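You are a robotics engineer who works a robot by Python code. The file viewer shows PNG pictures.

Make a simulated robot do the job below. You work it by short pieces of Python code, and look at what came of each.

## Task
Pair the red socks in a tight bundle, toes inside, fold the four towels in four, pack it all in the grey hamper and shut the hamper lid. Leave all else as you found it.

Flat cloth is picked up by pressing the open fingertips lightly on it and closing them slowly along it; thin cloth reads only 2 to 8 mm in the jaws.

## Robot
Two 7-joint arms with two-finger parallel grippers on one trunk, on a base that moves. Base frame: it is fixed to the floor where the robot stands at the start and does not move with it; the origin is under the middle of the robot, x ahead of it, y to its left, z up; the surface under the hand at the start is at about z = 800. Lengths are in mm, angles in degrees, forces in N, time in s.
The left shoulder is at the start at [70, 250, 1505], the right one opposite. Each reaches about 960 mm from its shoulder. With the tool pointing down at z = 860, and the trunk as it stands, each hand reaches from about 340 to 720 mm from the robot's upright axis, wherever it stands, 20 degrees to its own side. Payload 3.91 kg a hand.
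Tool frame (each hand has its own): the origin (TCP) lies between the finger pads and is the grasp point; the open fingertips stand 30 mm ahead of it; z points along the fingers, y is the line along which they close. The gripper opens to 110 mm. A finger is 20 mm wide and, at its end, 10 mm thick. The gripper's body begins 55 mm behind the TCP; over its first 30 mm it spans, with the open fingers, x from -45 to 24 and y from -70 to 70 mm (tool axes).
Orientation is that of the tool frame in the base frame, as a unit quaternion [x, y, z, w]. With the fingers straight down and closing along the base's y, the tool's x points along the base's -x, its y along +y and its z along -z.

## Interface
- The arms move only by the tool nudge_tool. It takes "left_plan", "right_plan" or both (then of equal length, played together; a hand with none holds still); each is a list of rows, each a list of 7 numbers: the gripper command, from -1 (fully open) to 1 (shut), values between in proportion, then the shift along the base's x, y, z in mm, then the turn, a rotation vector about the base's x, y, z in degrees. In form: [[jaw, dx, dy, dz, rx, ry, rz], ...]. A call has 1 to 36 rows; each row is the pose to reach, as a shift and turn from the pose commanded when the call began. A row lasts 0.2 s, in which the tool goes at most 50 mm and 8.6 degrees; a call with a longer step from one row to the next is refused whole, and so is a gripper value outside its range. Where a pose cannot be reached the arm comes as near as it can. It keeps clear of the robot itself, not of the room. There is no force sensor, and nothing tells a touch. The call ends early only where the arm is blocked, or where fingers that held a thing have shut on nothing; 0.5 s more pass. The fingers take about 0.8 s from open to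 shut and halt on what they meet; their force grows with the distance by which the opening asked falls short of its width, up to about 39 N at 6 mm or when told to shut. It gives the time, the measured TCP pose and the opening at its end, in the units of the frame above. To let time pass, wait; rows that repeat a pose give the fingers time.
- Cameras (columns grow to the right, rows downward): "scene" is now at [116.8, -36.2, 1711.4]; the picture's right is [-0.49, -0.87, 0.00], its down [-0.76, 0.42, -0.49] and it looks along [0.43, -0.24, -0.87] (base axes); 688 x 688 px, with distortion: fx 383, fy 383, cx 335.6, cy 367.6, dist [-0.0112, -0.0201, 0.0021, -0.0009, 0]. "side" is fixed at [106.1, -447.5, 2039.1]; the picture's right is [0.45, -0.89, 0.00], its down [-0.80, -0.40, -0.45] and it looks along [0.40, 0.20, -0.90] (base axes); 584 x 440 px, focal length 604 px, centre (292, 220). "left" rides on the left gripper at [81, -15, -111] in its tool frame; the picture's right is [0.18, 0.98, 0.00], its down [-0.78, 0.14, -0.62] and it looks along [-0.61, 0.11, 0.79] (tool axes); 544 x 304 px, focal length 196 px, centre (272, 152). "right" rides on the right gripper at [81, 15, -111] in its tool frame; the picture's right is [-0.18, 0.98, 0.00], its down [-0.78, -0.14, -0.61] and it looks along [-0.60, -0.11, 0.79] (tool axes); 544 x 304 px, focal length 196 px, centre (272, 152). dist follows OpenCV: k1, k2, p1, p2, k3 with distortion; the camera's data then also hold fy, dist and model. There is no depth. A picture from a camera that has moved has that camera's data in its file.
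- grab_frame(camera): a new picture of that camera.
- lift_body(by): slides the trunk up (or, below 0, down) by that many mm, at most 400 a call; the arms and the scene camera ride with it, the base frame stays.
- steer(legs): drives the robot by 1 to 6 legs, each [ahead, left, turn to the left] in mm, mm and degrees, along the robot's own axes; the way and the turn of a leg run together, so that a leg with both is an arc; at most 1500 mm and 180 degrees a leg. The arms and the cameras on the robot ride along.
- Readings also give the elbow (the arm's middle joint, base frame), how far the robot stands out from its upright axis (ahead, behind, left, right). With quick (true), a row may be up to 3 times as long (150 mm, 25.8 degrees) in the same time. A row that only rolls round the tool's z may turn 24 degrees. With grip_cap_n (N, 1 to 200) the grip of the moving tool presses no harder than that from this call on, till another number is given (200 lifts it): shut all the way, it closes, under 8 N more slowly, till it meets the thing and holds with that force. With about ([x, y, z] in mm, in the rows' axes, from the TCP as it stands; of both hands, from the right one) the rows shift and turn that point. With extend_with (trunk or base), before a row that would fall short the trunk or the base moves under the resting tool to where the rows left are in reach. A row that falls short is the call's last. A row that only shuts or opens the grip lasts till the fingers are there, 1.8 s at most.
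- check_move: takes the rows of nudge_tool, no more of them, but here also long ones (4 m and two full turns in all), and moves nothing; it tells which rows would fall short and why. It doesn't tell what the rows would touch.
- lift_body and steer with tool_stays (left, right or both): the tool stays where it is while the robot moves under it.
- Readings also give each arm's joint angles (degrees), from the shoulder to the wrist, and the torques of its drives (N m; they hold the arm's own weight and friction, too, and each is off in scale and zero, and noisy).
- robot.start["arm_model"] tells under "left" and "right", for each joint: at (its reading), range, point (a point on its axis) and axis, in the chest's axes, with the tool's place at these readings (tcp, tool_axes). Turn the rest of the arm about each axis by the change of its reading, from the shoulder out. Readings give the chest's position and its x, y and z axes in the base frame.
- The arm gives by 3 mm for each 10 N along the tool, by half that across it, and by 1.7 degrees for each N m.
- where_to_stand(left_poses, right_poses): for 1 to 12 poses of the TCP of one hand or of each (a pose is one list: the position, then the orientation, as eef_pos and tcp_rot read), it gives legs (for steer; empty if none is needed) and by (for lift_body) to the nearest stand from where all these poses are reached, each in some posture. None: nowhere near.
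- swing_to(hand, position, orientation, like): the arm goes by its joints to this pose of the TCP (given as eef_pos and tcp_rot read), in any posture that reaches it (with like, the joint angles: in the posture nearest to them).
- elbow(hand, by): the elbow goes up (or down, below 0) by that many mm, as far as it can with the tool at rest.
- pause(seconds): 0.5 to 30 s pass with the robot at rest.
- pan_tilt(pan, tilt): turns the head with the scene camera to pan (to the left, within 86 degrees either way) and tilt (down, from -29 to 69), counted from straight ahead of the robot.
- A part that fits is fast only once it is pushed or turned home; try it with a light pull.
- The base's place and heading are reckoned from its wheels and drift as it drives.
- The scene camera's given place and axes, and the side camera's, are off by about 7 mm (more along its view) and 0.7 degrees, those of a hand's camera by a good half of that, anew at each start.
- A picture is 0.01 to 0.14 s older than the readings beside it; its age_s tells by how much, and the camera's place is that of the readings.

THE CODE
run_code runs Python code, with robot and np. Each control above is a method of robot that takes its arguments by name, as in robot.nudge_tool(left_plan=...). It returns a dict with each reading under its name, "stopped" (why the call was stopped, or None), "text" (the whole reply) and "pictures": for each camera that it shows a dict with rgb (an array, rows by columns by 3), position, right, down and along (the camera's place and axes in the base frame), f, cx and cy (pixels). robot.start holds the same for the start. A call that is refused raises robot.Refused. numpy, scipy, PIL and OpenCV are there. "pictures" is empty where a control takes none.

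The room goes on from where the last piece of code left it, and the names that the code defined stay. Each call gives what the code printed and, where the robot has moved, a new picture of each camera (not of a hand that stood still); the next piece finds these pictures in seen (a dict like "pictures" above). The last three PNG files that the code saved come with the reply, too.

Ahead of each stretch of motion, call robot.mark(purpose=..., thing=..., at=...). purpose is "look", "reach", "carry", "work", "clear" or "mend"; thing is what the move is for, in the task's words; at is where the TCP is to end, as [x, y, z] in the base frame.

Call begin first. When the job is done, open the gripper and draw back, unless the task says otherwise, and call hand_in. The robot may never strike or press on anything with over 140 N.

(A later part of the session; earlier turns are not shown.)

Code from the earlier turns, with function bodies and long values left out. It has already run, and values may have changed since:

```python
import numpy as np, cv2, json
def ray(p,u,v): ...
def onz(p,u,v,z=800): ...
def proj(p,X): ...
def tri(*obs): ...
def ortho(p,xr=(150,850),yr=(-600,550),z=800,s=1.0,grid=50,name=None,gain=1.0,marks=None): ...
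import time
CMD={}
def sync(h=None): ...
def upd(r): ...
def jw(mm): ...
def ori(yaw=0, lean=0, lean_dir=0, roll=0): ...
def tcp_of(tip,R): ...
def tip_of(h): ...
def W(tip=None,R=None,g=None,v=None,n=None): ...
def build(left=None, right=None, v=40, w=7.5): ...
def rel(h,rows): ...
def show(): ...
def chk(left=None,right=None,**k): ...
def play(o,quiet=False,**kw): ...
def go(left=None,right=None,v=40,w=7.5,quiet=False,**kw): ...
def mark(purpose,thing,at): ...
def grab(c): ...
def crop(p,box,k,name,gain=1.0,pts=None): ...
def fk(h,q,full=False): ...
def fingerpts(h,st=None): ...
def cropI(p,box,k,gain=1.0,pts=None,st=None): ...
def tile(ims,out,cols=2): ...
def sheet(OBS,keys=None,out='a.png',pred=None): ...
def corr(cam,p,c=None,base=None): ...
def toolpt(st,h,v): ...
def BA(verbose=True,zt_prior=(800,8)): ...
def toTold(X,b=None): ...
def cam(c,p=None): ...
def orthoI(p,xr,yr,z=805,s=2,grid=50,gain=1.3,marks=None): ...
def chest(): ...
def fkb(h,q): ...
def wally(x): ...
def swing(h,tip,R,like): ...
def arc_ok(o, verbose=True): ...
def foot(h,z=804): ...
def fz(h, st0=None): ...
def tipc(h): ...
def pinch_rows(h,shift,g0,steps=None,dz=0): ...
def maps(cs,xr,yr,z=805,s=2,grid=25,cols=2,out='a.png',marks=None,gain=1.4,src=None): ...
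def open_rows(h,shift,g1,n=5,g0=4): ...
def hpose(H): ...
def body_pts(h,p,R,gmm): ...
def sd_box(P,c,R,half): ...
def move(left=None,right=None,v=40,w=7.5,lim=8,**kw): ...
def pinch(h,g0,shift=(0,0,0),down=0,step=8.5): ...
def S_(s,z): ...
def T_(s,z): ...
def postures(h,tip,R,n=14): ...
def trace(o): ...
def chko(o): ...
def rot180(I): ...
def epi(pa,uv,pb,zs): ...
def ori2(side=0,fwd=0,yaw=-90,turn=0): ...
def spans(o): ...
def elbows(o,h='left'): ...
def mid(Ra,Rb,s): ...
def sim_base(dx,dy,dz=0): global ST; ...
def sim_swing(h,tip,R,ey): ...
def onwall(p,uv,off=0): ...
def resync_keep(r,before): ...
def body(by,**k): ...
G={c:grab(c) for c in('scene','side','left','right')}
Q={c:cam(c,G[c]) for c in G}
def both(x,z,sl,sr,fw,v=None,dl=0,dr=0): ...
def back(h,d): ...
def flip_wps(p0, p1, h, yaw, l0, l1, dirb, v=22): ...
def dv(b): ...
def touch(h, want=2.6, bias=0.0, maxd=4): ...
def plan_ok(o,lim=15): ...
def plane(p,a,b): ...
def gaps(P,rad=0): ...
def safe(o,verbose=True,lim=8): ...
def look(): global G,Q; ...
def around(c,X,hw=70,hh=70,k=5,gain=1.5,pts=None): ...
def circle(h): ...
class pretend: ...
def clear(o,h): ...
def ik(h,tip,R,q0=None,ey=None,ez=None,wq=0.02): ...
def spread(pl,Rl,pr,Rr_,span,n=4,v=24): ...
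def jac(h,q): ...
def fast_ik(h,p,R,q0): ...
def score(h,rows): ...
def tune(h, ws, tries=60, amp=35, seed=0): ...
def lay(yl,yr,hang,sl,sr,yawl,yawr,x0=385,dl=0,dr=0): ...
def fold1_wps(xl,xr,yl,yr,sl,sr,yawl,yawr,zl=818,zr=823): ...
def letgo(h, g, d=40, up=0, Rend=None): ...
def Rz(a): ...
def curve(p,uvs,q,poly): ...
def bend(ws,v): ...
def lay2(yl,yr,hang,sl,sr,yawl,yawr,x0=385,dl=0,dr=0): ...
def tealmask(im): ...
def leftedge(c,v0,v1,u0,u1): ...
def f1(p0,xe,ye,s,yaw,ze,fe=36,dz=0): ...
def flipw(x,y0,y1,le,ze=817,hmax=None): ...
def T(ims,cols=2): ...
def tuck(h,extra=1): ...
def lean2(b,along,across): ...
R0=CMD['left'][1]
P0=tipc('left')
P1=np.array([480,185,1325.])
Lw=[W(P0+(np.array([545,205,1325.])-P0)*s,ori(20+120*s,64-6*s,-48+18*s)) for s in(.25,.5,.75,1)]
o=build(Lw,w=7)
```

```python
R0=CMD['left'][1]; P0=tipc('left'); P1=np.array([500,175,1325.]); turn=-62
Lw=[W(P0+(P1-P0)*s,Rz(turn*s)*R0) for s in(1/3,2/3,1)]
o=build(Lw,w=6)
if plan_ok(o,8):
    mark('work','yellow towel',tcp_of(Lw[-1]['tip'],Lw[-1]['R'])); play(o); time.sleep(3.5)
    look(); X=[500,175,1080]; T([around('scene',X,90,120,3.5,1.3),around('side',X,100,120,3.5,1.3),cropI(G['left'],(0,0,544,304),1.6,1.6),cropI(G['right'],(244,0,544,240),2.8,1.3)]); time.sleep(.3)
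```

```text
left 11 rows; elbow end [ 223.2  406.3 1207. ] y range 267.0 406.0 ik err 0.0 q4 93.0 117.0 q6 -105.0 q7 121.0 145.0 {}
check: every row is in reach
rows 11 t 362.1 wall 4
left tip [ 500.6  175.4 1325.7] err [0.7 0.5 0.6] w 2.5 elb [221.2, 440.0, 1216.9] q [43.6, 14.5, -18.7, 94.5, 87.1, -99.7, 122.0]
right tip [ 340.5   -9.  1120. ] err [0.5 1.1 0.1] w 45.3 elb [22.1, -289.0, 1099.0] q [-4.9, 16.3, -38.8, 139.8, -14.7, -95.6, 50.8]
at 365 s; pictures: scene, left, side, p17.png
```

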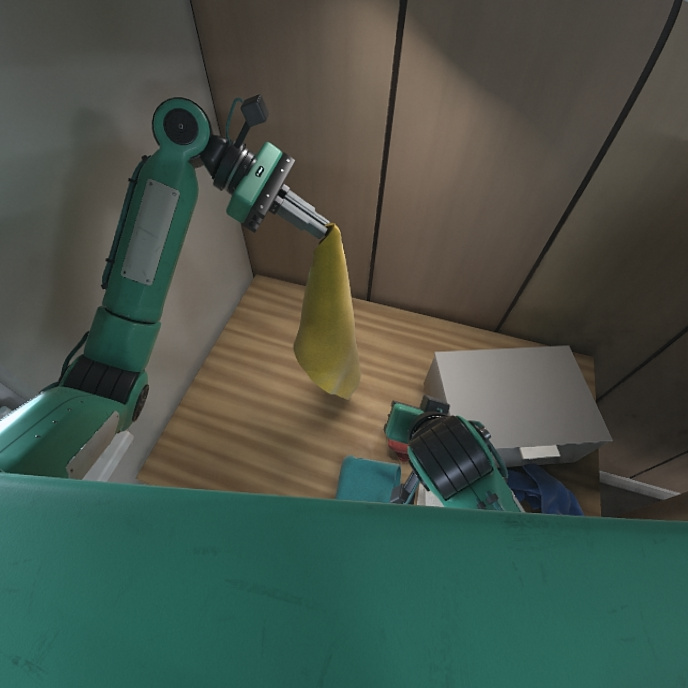

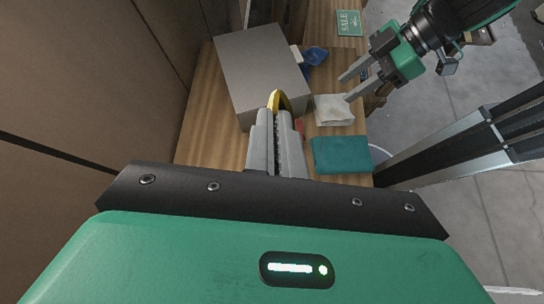

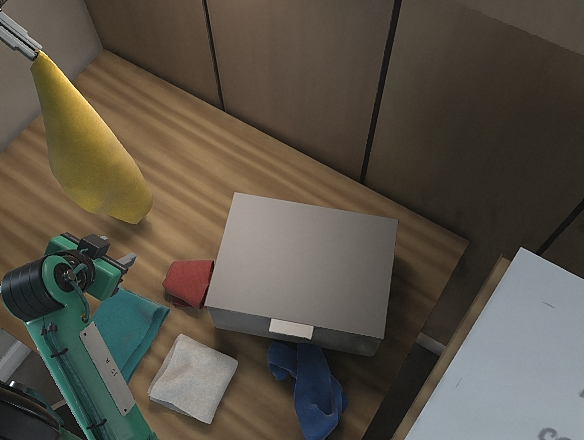

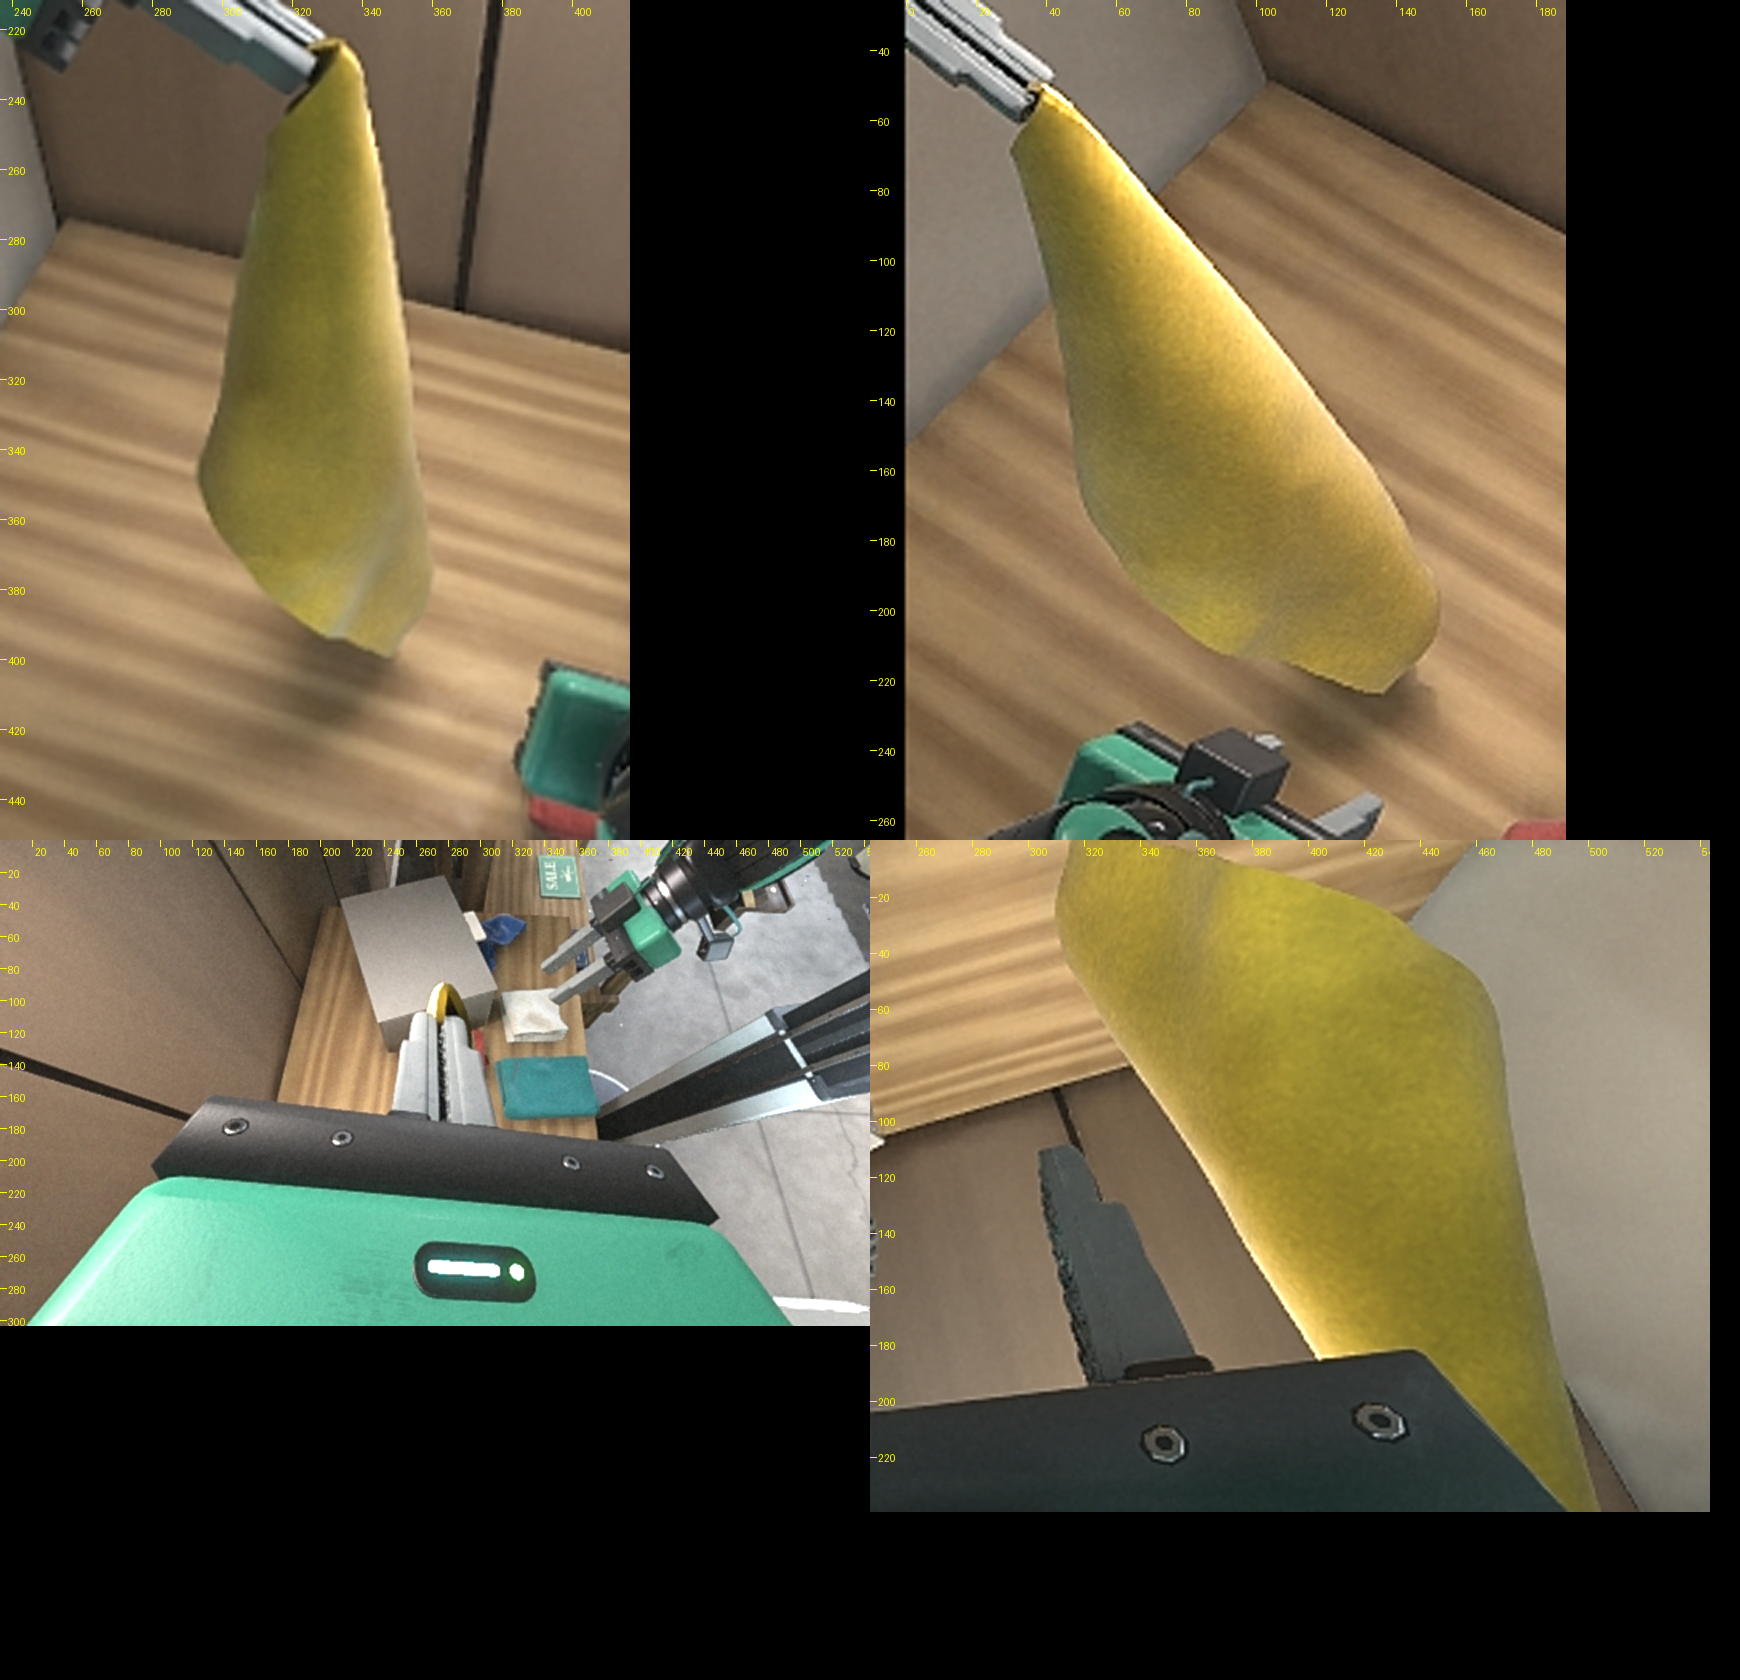

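```python
P0=tipc('left'); R0=CMD['left'][1]; P1=np.array([465,175,1325.])
Lw=[W(P0+(P1-P0)*s,Rz(-8*s)*R0) for s in(1/3,2/3,1)]
Rr=ori(88,72,88); tp=np.array([535,10,1095.])
R2=[W(tipc('right')+(tp-tipc('right'))*s+[0,-35*np.sin(np.pi*s),0],mid(CMD['right'][1],Rr,s),g=50) for s in(1/3,2/3,1)]
safe(build(Lw,R2)); Rw=tune('right',R2,tries=70,amp=30); o=build(Lw,Rw); plan_ok(o,8); circle('left')
```

```text
left 13 rows; elbow end [ 217.4  443.3 1214.1] y range 441.0 443.0 ik err 0.0 q4 94.0 96.0 q6 -104.0 q7 119.0 121.0 {}
right 13 rows; elbow end [ 210.9 -388.3 1195.9] y range -492.0 -328.0 ik err 0.0 q4 84.0 140.0 q6 -87.0 q7 -81.0 48.0 {'arm-easel': (-25, 7), 'upper-easel': (-35, 7), 'elbow-easel': (-50, 7)}
NOT SAFE
right bend [-8.6 42.5  7.8] {'cl': np.float64(113.62681139085316), 'err': np.float64(0.027593084753393327), 'sw': np.float64(17.762406453099306), 'jm': np.float64(13.58908081834834), 'el': array([ 165., -263., 1120.]), 'q': array([ 16.,  14.,  -4.,  84.,  85., -81., -77.])}
left 18 rows; elbow end [ 217.4  443.3 1214.1] y range 441.0 443.0 ik err 0.0 q4 94.0 96.0 q6 -104.0 q7 119.0 121.0 {}
right 18 rows; elbow end [ 165.3 -263.1 1119.5] y range -323.0 -263.0 ik err 0.0 q4 84.0 139.0 q6 -104.0 q7 -77.0 47.0 {}
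check: every row is in reach
left elbow [ 221.   442.1 1217.1] lowest [ 229.7  337.  1195.5]
at 365 s; pictures: scene, side
```

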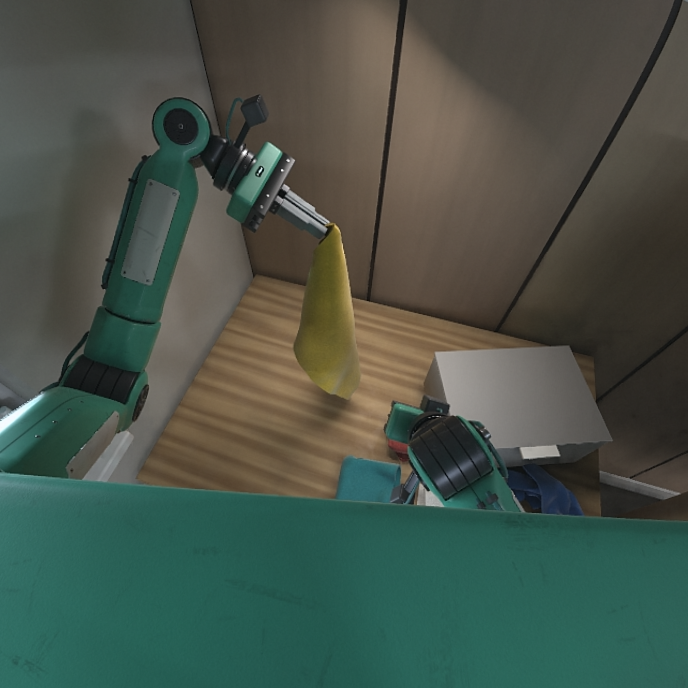

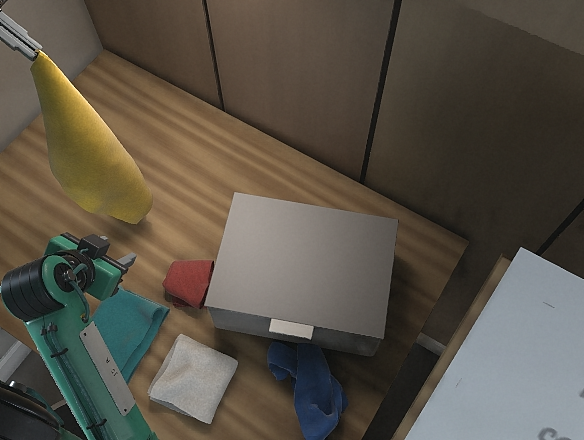

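```python
mark('reach','yellow towel',tcp_of([525,150,1085],Rr)); play(o); time.sleep(3.5)
look(); X=[465,175,1080]; T([around('scene',X,90,120,3.2,1.3),around('side',X,100,120,3.2,1.3),cropI(G['right'],(120,0,420,200),4,1.5)],3); time.sleep(.3)
```

```text
rows 18 t 369.3 wall 7
left tip [ 465.9  175.5 1324.8] err [ 0.8  0.5 -0.2] w 2.5 elb [214.1, 469.0, 1226.0] q [44.2, 19.1, -23.6, 96.9, 95.6, -99.5, 119.8]
right tip [ 535.9   10.7 1095.5] err [0.9 0.7 0.4] w 51.1 elb [165.9, -286.8, 1125.1] q [16.2, 17.7, -8.6, 85.5, 88.7, -76.9, -75.9]
at 370 s; pictures: scene, right, left, side
```

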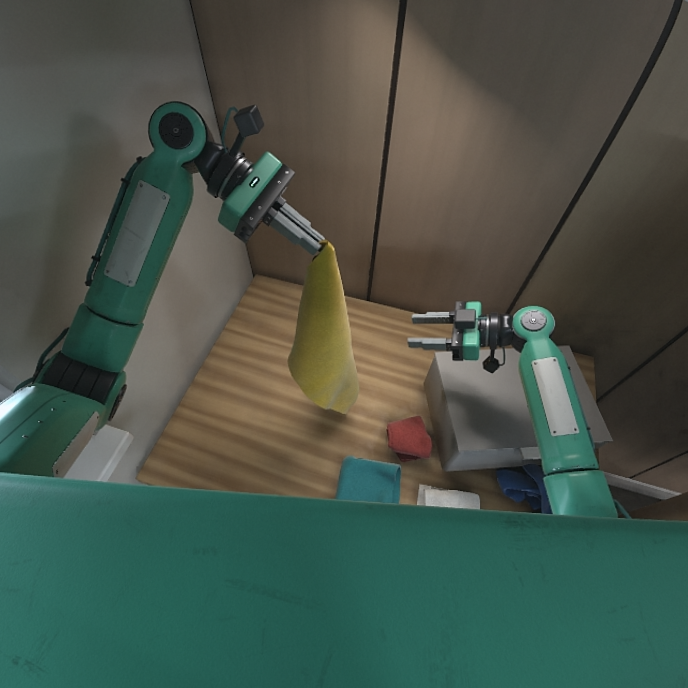

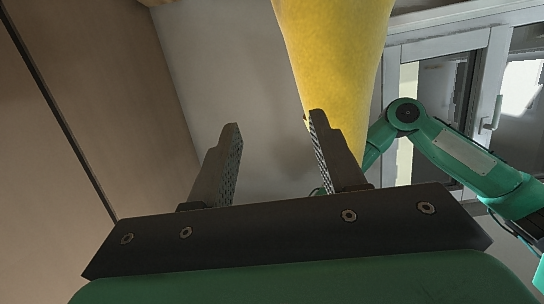

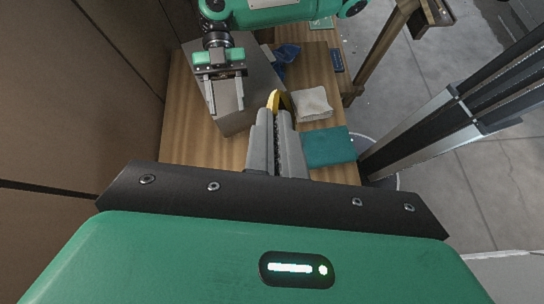

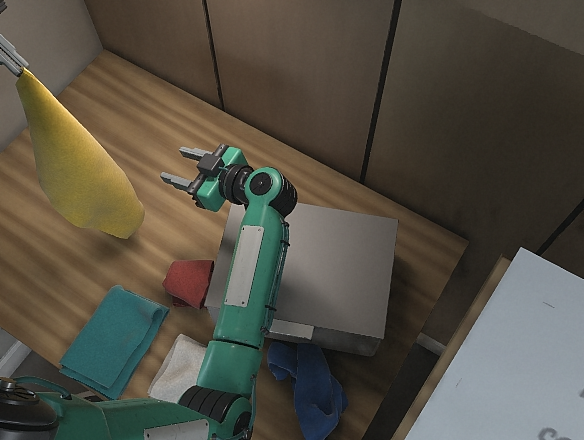

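```python
look(); T([cropI(G['right'],(240,40,400,200),6,1.5)],1); time.sleep(.5)
o_,d_=ray(Q['right'],304,119); print(o_,d_)
for s in(200,250,300,330,360): print((o_+d_*s).round(), np.linalg.norm(o_+d_*s-tip_of('left')).round())
```

```text
[ 516.8 -133.8 1063.9] [-0.   1.   0.2]
[ 511.   62. 1103.] 253.0
[ 509.  111. 1113.] 225.0
[ 508.  160. 1123.] 207.0
[ 507.  190. 1129.] 201.0
[ 506.  219. 1135.] 199.0
at 370 s; pictures: p19.png
```

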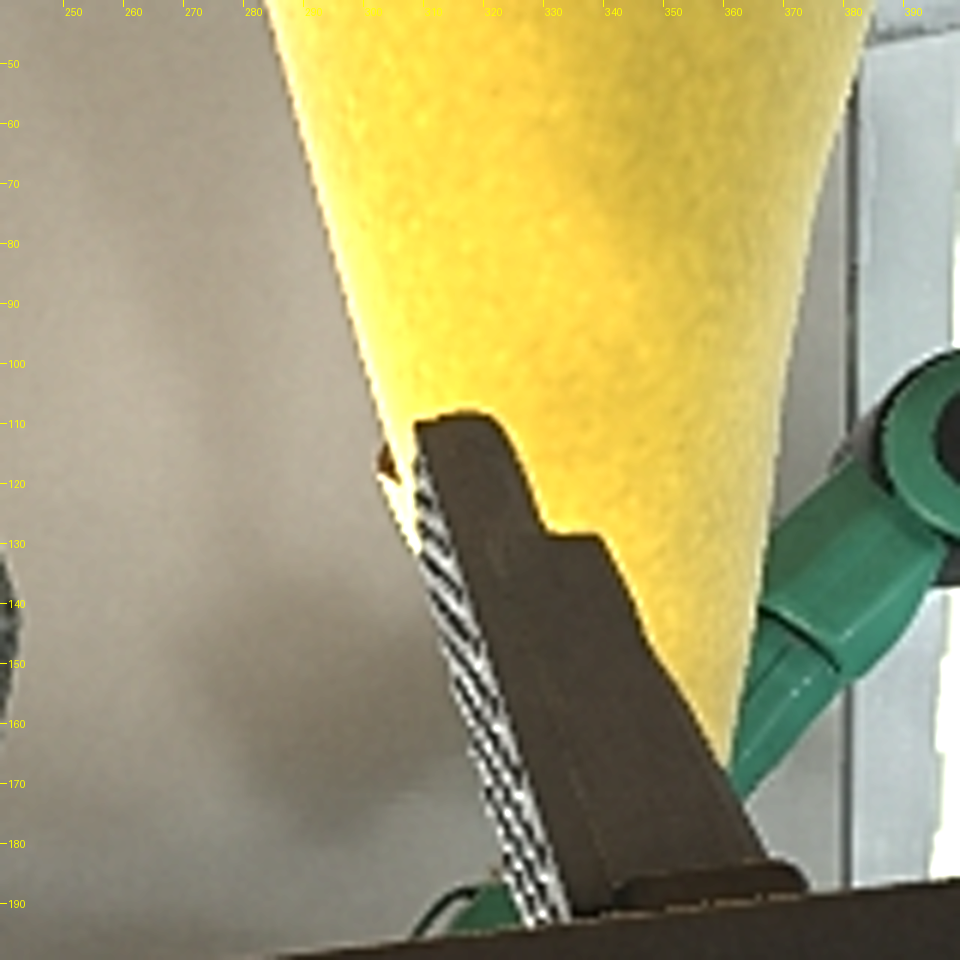

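```python
print(tri((Q['scene'],345,414),(Q['side'],126,238)))
P0=tipc('left'); P1=np.array([680,120,1320.])
Lw=[W(P0+(P1-P0)*s+[0,40*np.sin(np.pi*s),0],ori(70+35*s,58+2*s,-100+115*s)) for s in(.25,.5,.75,1)]
Rr=ori(15,45,20); tp=np.array([335,-30,1010.])
R2=[W(tipc('right')+(tp-tipc('right'))*s+[0,-25*np.sin(np.pi*s),25*np.sin(np.pi*s)],mid(CMD['right'][1],Rr,s),g=45) for s in(.25,.5,.75,1)]
safe(build(Lw,R2)); Rw=tune('right',R2,tries=50,amp=20)
L3=[W([665,126,1255],ori(105,58,14),v=22),W([595,150,1190],ori(105,56,12),v=26),W([515,178,1130],ori(105,54,10),v=24)]
o=build(Lw+L3,Rw+[W()]*3); plan_ok(o,8)
```

```text
(array([435.7, 118.5, 851.1]), [1.1, 1.1])
left 14 rows; elbow end [ 286.   323.8 1259.1] y range 324.0 479.0 ik err 0.0 q4 85.0 109.0 q6 -95.0 q7 117.0 144.0 {'arm-wall': (44, 2), 'upper-wall': (34, 2), 'elbow-wall': (19, 2)}
right 14 rows; elbow end [-179.6 -119.2 1148.8] y range -309.0 -119.0 ik err 0.0 q4 91.0 129.0 q6 -74.0 q7 -71.0 -14.0 {}
NOT SAFE
right bend [-17.   21.   -3.5] {'cl': np.float64(109.01955787426033), 'err': np.float64(0.04615523390993323), 'sw': np.float64(4.454393332940111), 'jm': np.float64(11.147300650064004), 'el': array([-136., -256., 1127.]), 'q': array([-28.,   8., -19., 128.,  -9., -55.,  15.])}
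left 26 rows; elbow end [ 125.4  425.6 1141.8] y range 324.0 480.0 ik err 0.0 q4 85.0 110.0 q6 -96.0 q7 117.0 153.0 {'arm-wall': (43, 2), 'upper-wall': (33, 2), 'elbow-wall': (18, 2)}
right 26 rows; elbow end [-136.2 -256.9 1127. ] y range -326.0 -257.0 ik err 0.0 q4 90.0 129.0 q6 -86.0 q7 -66.0 15.0 {}
NOT SAFE
at 370 s; pictures: none, as the robot has not moved
```

```python
tuck('left',5)
o=build(Lw+L3,Rw+[W()]*3)
if plan_ok(o,8):
    mark('work','yellow towel',tcp_of(L3[-1]['tip'],L3[-1]['R'])); play(o); time.sleep(1)
    look(); X=[560,160,950]; T([around('scene',X,90,100,4,1.4),around('side',X,100,100,4,1.4),cropI(G['left'],(0,0,544,304),1.5,1.6),cropI(G['right'],(200,0,544,220),2.4,1.4)]); time.sleep(.5)
```

```text
left elbow [ 214.5  470.4 1225.4] lowest [ 224.5  335.1 1189.6]
None [218.1, 405.9, 1199.9] [40.9, 9.3, -12.8, 96.8, 86.6, -110.6, 119.9]
left 26 rows; elbow end [  97.9  391.5 1121. ] y range 296.0 428.0 ik err 0.0 q4 86.0 110.0 q6 -105.0 q7 115.0 145.0 {}
right 26 rows; elbow end [-135.7 -257.7 1126.8] y range -326.0 -258.0 ik err 0.0 q4 90.0 129.0 q6 -86.0 q7 -66.0 15.0 {}
check: every row is in reach
rows 26 t 378.1 wall 7
left tip [ 515.8  178.7 1130.2] err [0.7 0.6 0.1] w 2.5 elb [109.9, 410.0, 1130.0] q [23.4, 13.6, -50.5, 110.6, -16.7, -82.2, 148.7]
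right tip [ 335.6  -29.7 1010.5] err [0.7 0.3 0.6] w 45.3 elb [-127.2, -275.1, 1125.1] q [-27.0, 10.5, -21.1, 128.4, -10.2, -55.6, 18.4]
at 379 s; pictures: scene, right, left, side, p20.png
```

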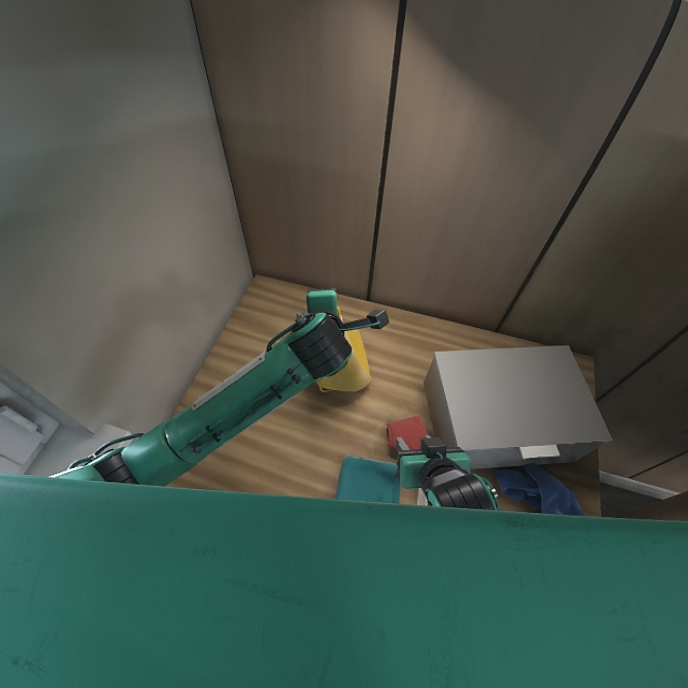

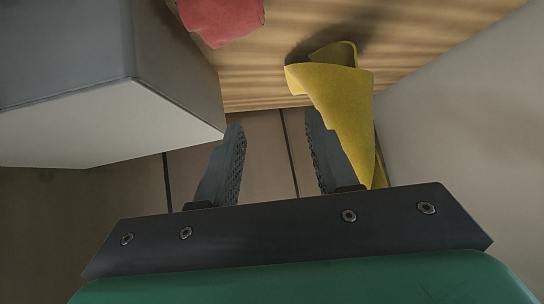

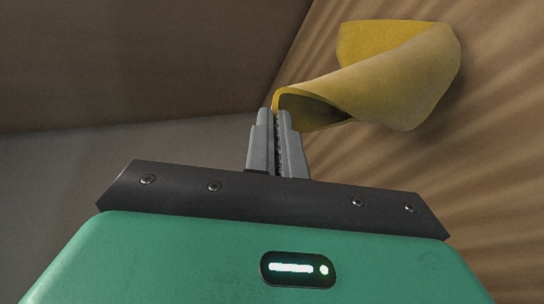

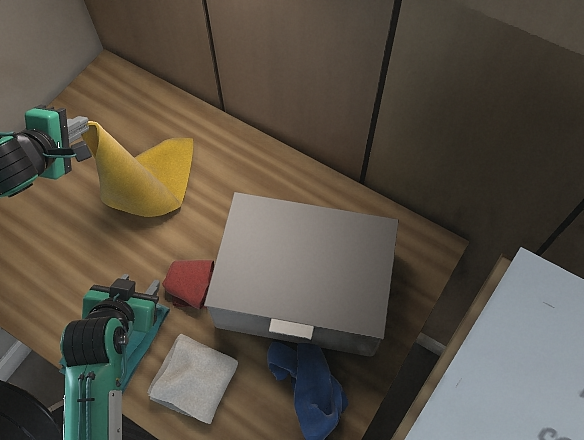

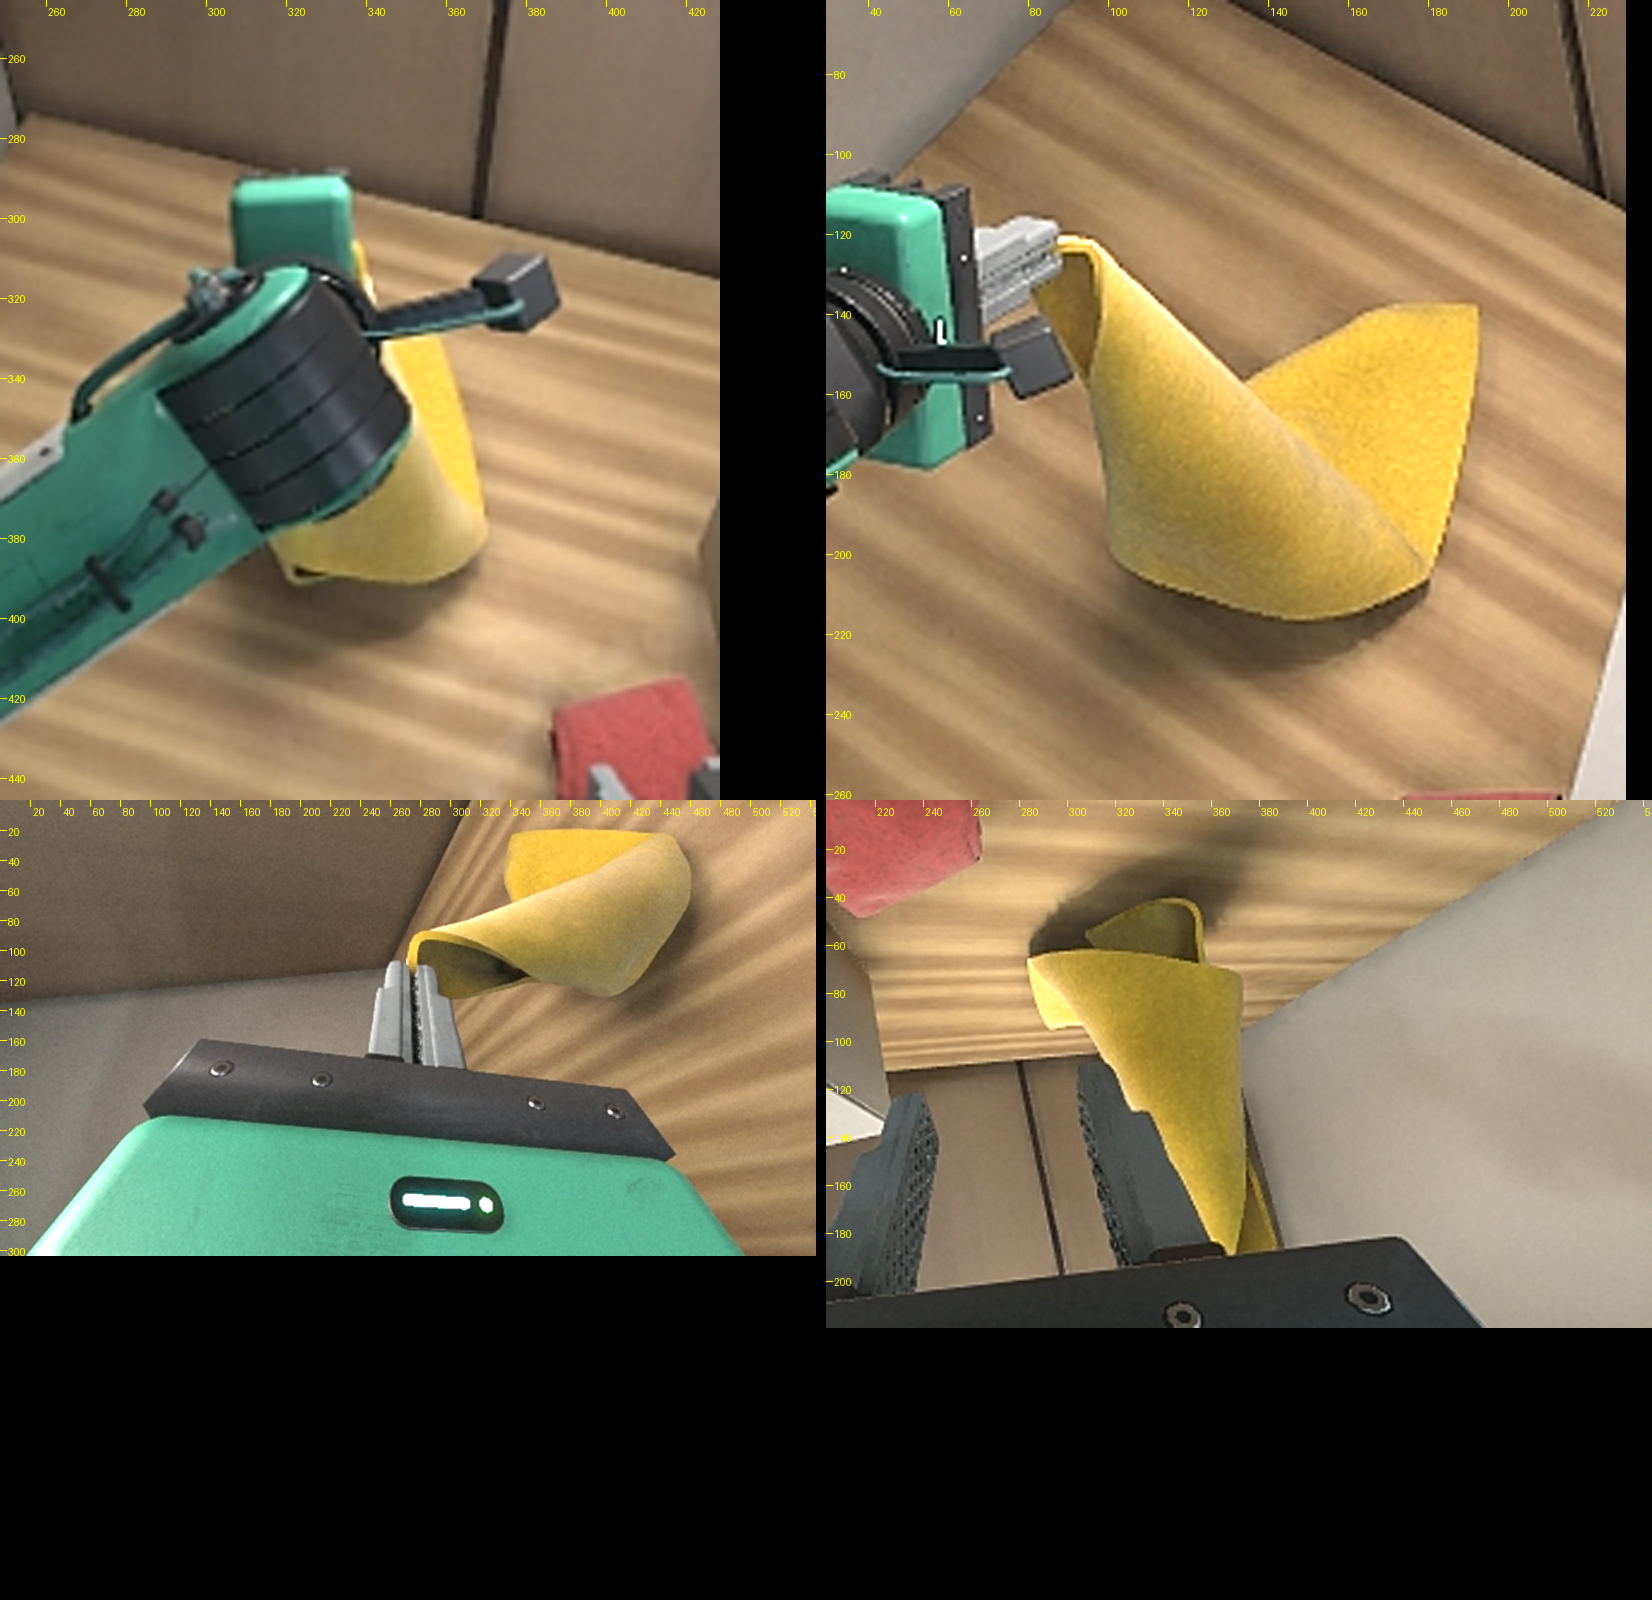

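```python
Lw=[W([570,165,1230],ori(85,56,-5),v=30),W([560,180,1330],ori(60,60,-25),v=28),W([530,190,1395],ori(40,64,-40),v=20)]
Rw=[W(),W([370,30,985],ori(15,55,16),v=25),W([405,70,965],ori(14,62,14),g=55,v=22)]
o=build(Lw,Rw)
if plan_ok(o,8):
    mark('mend','yellow towel',tcp_of(Lw[-1]['tip'],Lw[-1]['R'])); play(o); upd(robot.pause(seconds=3))
    look(); X=[530,160,960]; T([around('scene',X,60,60,6,1.4),around('side',X,70,60,6,1.4),cropI(G['right'],(230,0,450,160),4,1.5)]); time.sleep(.5)
```

```text
left 12 rows; elbow end [ 191.7  555.8 1278.3] y range 412.0 556.0 ik err 0.0 q4 109.0 119.0 q6 -81.0 q7 94.0 145.0 {'arm-wall': (-32, 11), 'upper-wall': (-42, 11), 'elbow-wall': (-57, 11)}
right 12 rows; elbow end [-113.4 -139.9 1112. ] y range -274.0 -140.0 ik err 0.0 q4 104.0 128.0 q6 -55.0 q7 19.0 26.0 {}
NOT SAFE
at 379 s; pictures: none, as the robot has not moved
```

```python
for yaw in(60,85,105):
    L2=[W([570,165,1230],ori(105+(yaw-105)/3,56,-5),v=30),W([560,180,1330],ori(105+(yaw-105)*2/3,60,-22),v=28),W([540,190,1395],ori(yaw,64,-36),v=20)]
    Lw=tune('left',L2,tries=50,amp=22)
circle('left')
```

```text
left bend [16.2 14.4 17.2] {'cl': np.float64(59.273251622699036), 'err': np.float64(0.052779059001570615), 'sw': np.float64(24.148523308515617), 'jm': np.float64(7.110712342718095), 'el': array([ 199.,  438., 1196.]), 'q': array([ 39.,  15., -21., 119.,  42., -81.,  98.])}
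left bend [ 7.6 21.1  8.7] {'cl': np.float64(108.69438784206338), 'err': np.float64(0.021649804967241823), 'sw': np.float64(14.346395740251811), 'jm': np.float64(6.3019482388070305), 'el': array([ 199.,  387., 1178.]), 'q': array([ 37.,   7., -15., 119.,  38., -87., 116.])}
left bend [11.3 15.5 13.2] {'cl': np.float64(110.50920919631668), 'err': np.float64(0.014728656336269411), 'sw': np.float64(6.170889430606079), 'jm': np.float64(6.673043689407141), 'el': array([ 199.,  342., 1170.]), 'q': array([ 35.,   0., -10., 119.,  35., -91., 131.])}
left elbow [ 108.9  410.4 1130.2] lowest [  31.2  276.4 1093.6]
at 379 s; pictures: none, as the robot has not moved
```

```python
yaw=85; L2=[W([570,165,1230],ori(105+(yaw-105)/3,56,-5),v=30),W([560,180,1330],ori(105+(yaw-105)*2/3,60,-22),v=28),W([540,190,1395],ori(yaw,64,-36),v=20)]
Lw=bend(L2,np.array([7.6,21.1,8.7]))
o=build(Lw,Rw)
if plan_ok(o,8):
    mark('mend','yellow towel',tcp_of(Lw[-1]['tip'],Lw[-1]['R'])); play(o); upd(robot.pause(seconds=3))
    look(); X=[540,160,960]; T([around('scene',X,60,60,6,1.4),around('side',X,70,60,6,1.4),cropI(G['right'],(230,0,450,160),4,1.5)]); time.sleep(.5)
```

```text
left 12 rows; elbow end [ 198.9  386.7 1178.3] y range 358.0 393.0 ik err 0.0 q4 102.0 119.0 q6 -105.0 q7 116.0 145.0 {}
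right 12 rows; elbow end [-113.4 -139.9 1112. ] y range -274.0 -140.0 ik err 0.0 q4 104.0 128.0 q6 -55.0 q7 19.0 26.0 {}
check: every row is in reach
rows 12 t 382.9 wall 5
left tip [ 540.5  190.9 1394.6] err [ 0.6  1.  -0.3] w 2.5 elb [199.0, 385.1, 1178.0] q [36.5, 6.8, -14.6, 119.6, 38.4, -87.4, 116.5]
right tip [405.7  71.1 965.5] err [0.7 1.  0.5] w 55.2 elb [-115.0, -141.1, 1114.2] q [-22.3, -8.4, -20.6, 104.5, -38.3, -26.3, 26.3]
at 386 s; pictures: scene, right, left, side, p21.png
```

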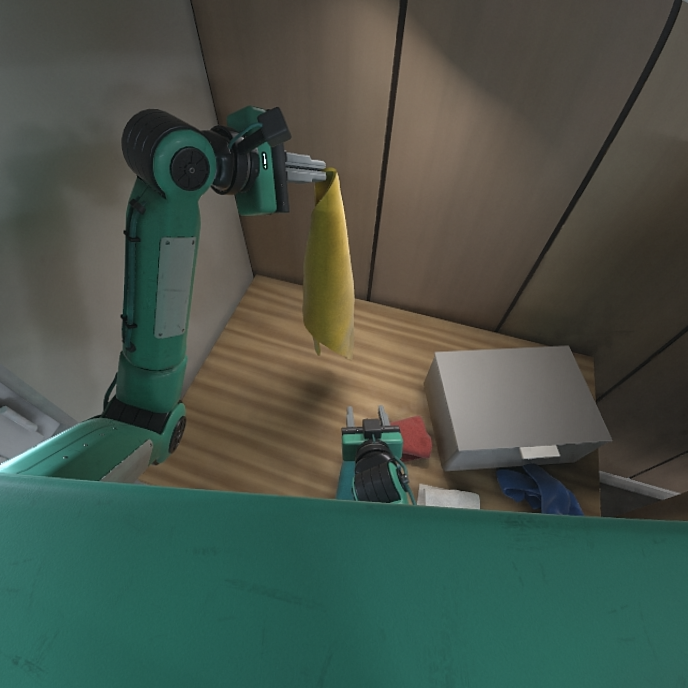

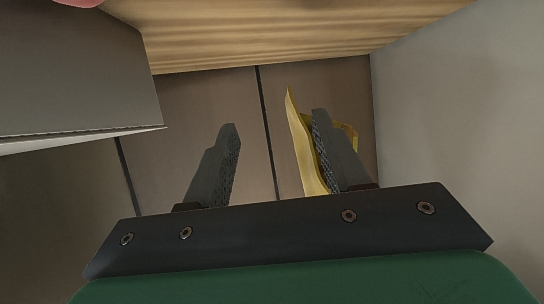

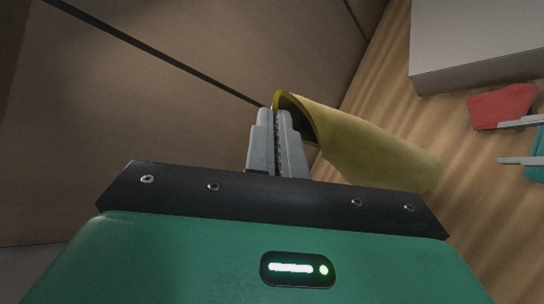

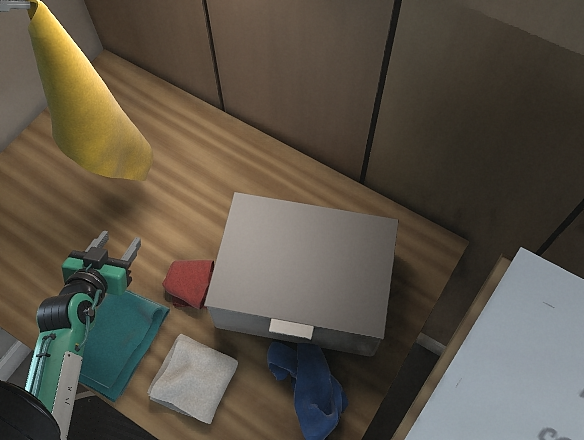

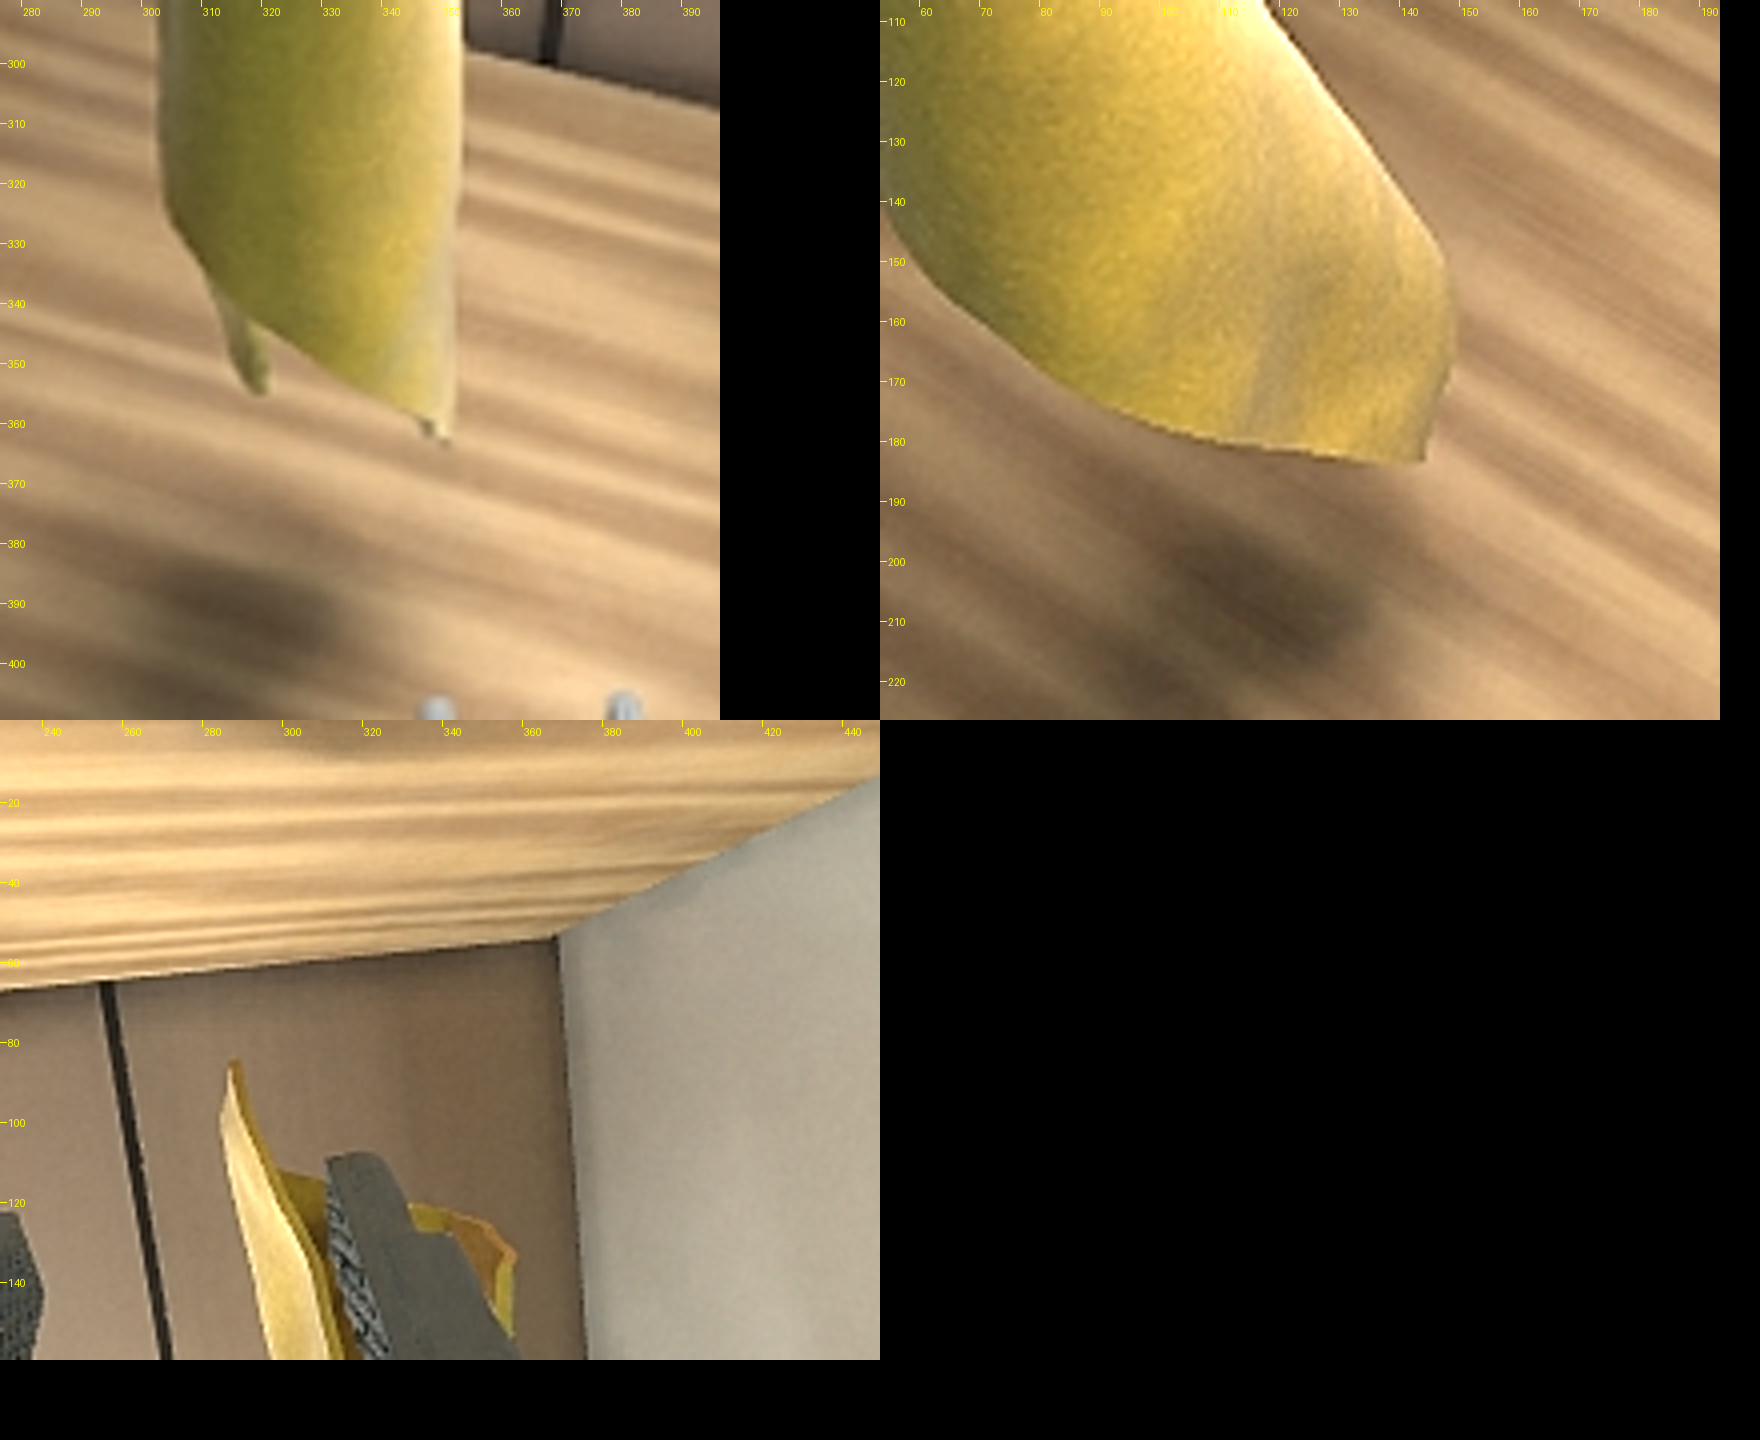

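```python
upd(robot.pause(seconds=3)); look(); X=[545,145,940]
T([around('scene',X,30,30,10,1.4),around('side',X,30,30,10,1.4),cropI(G['right'],(260,65,335,140),8,1.5)],3); time.sleep(.5)
```

```text
at 393 s; pictures: scene, side, p22.png
```

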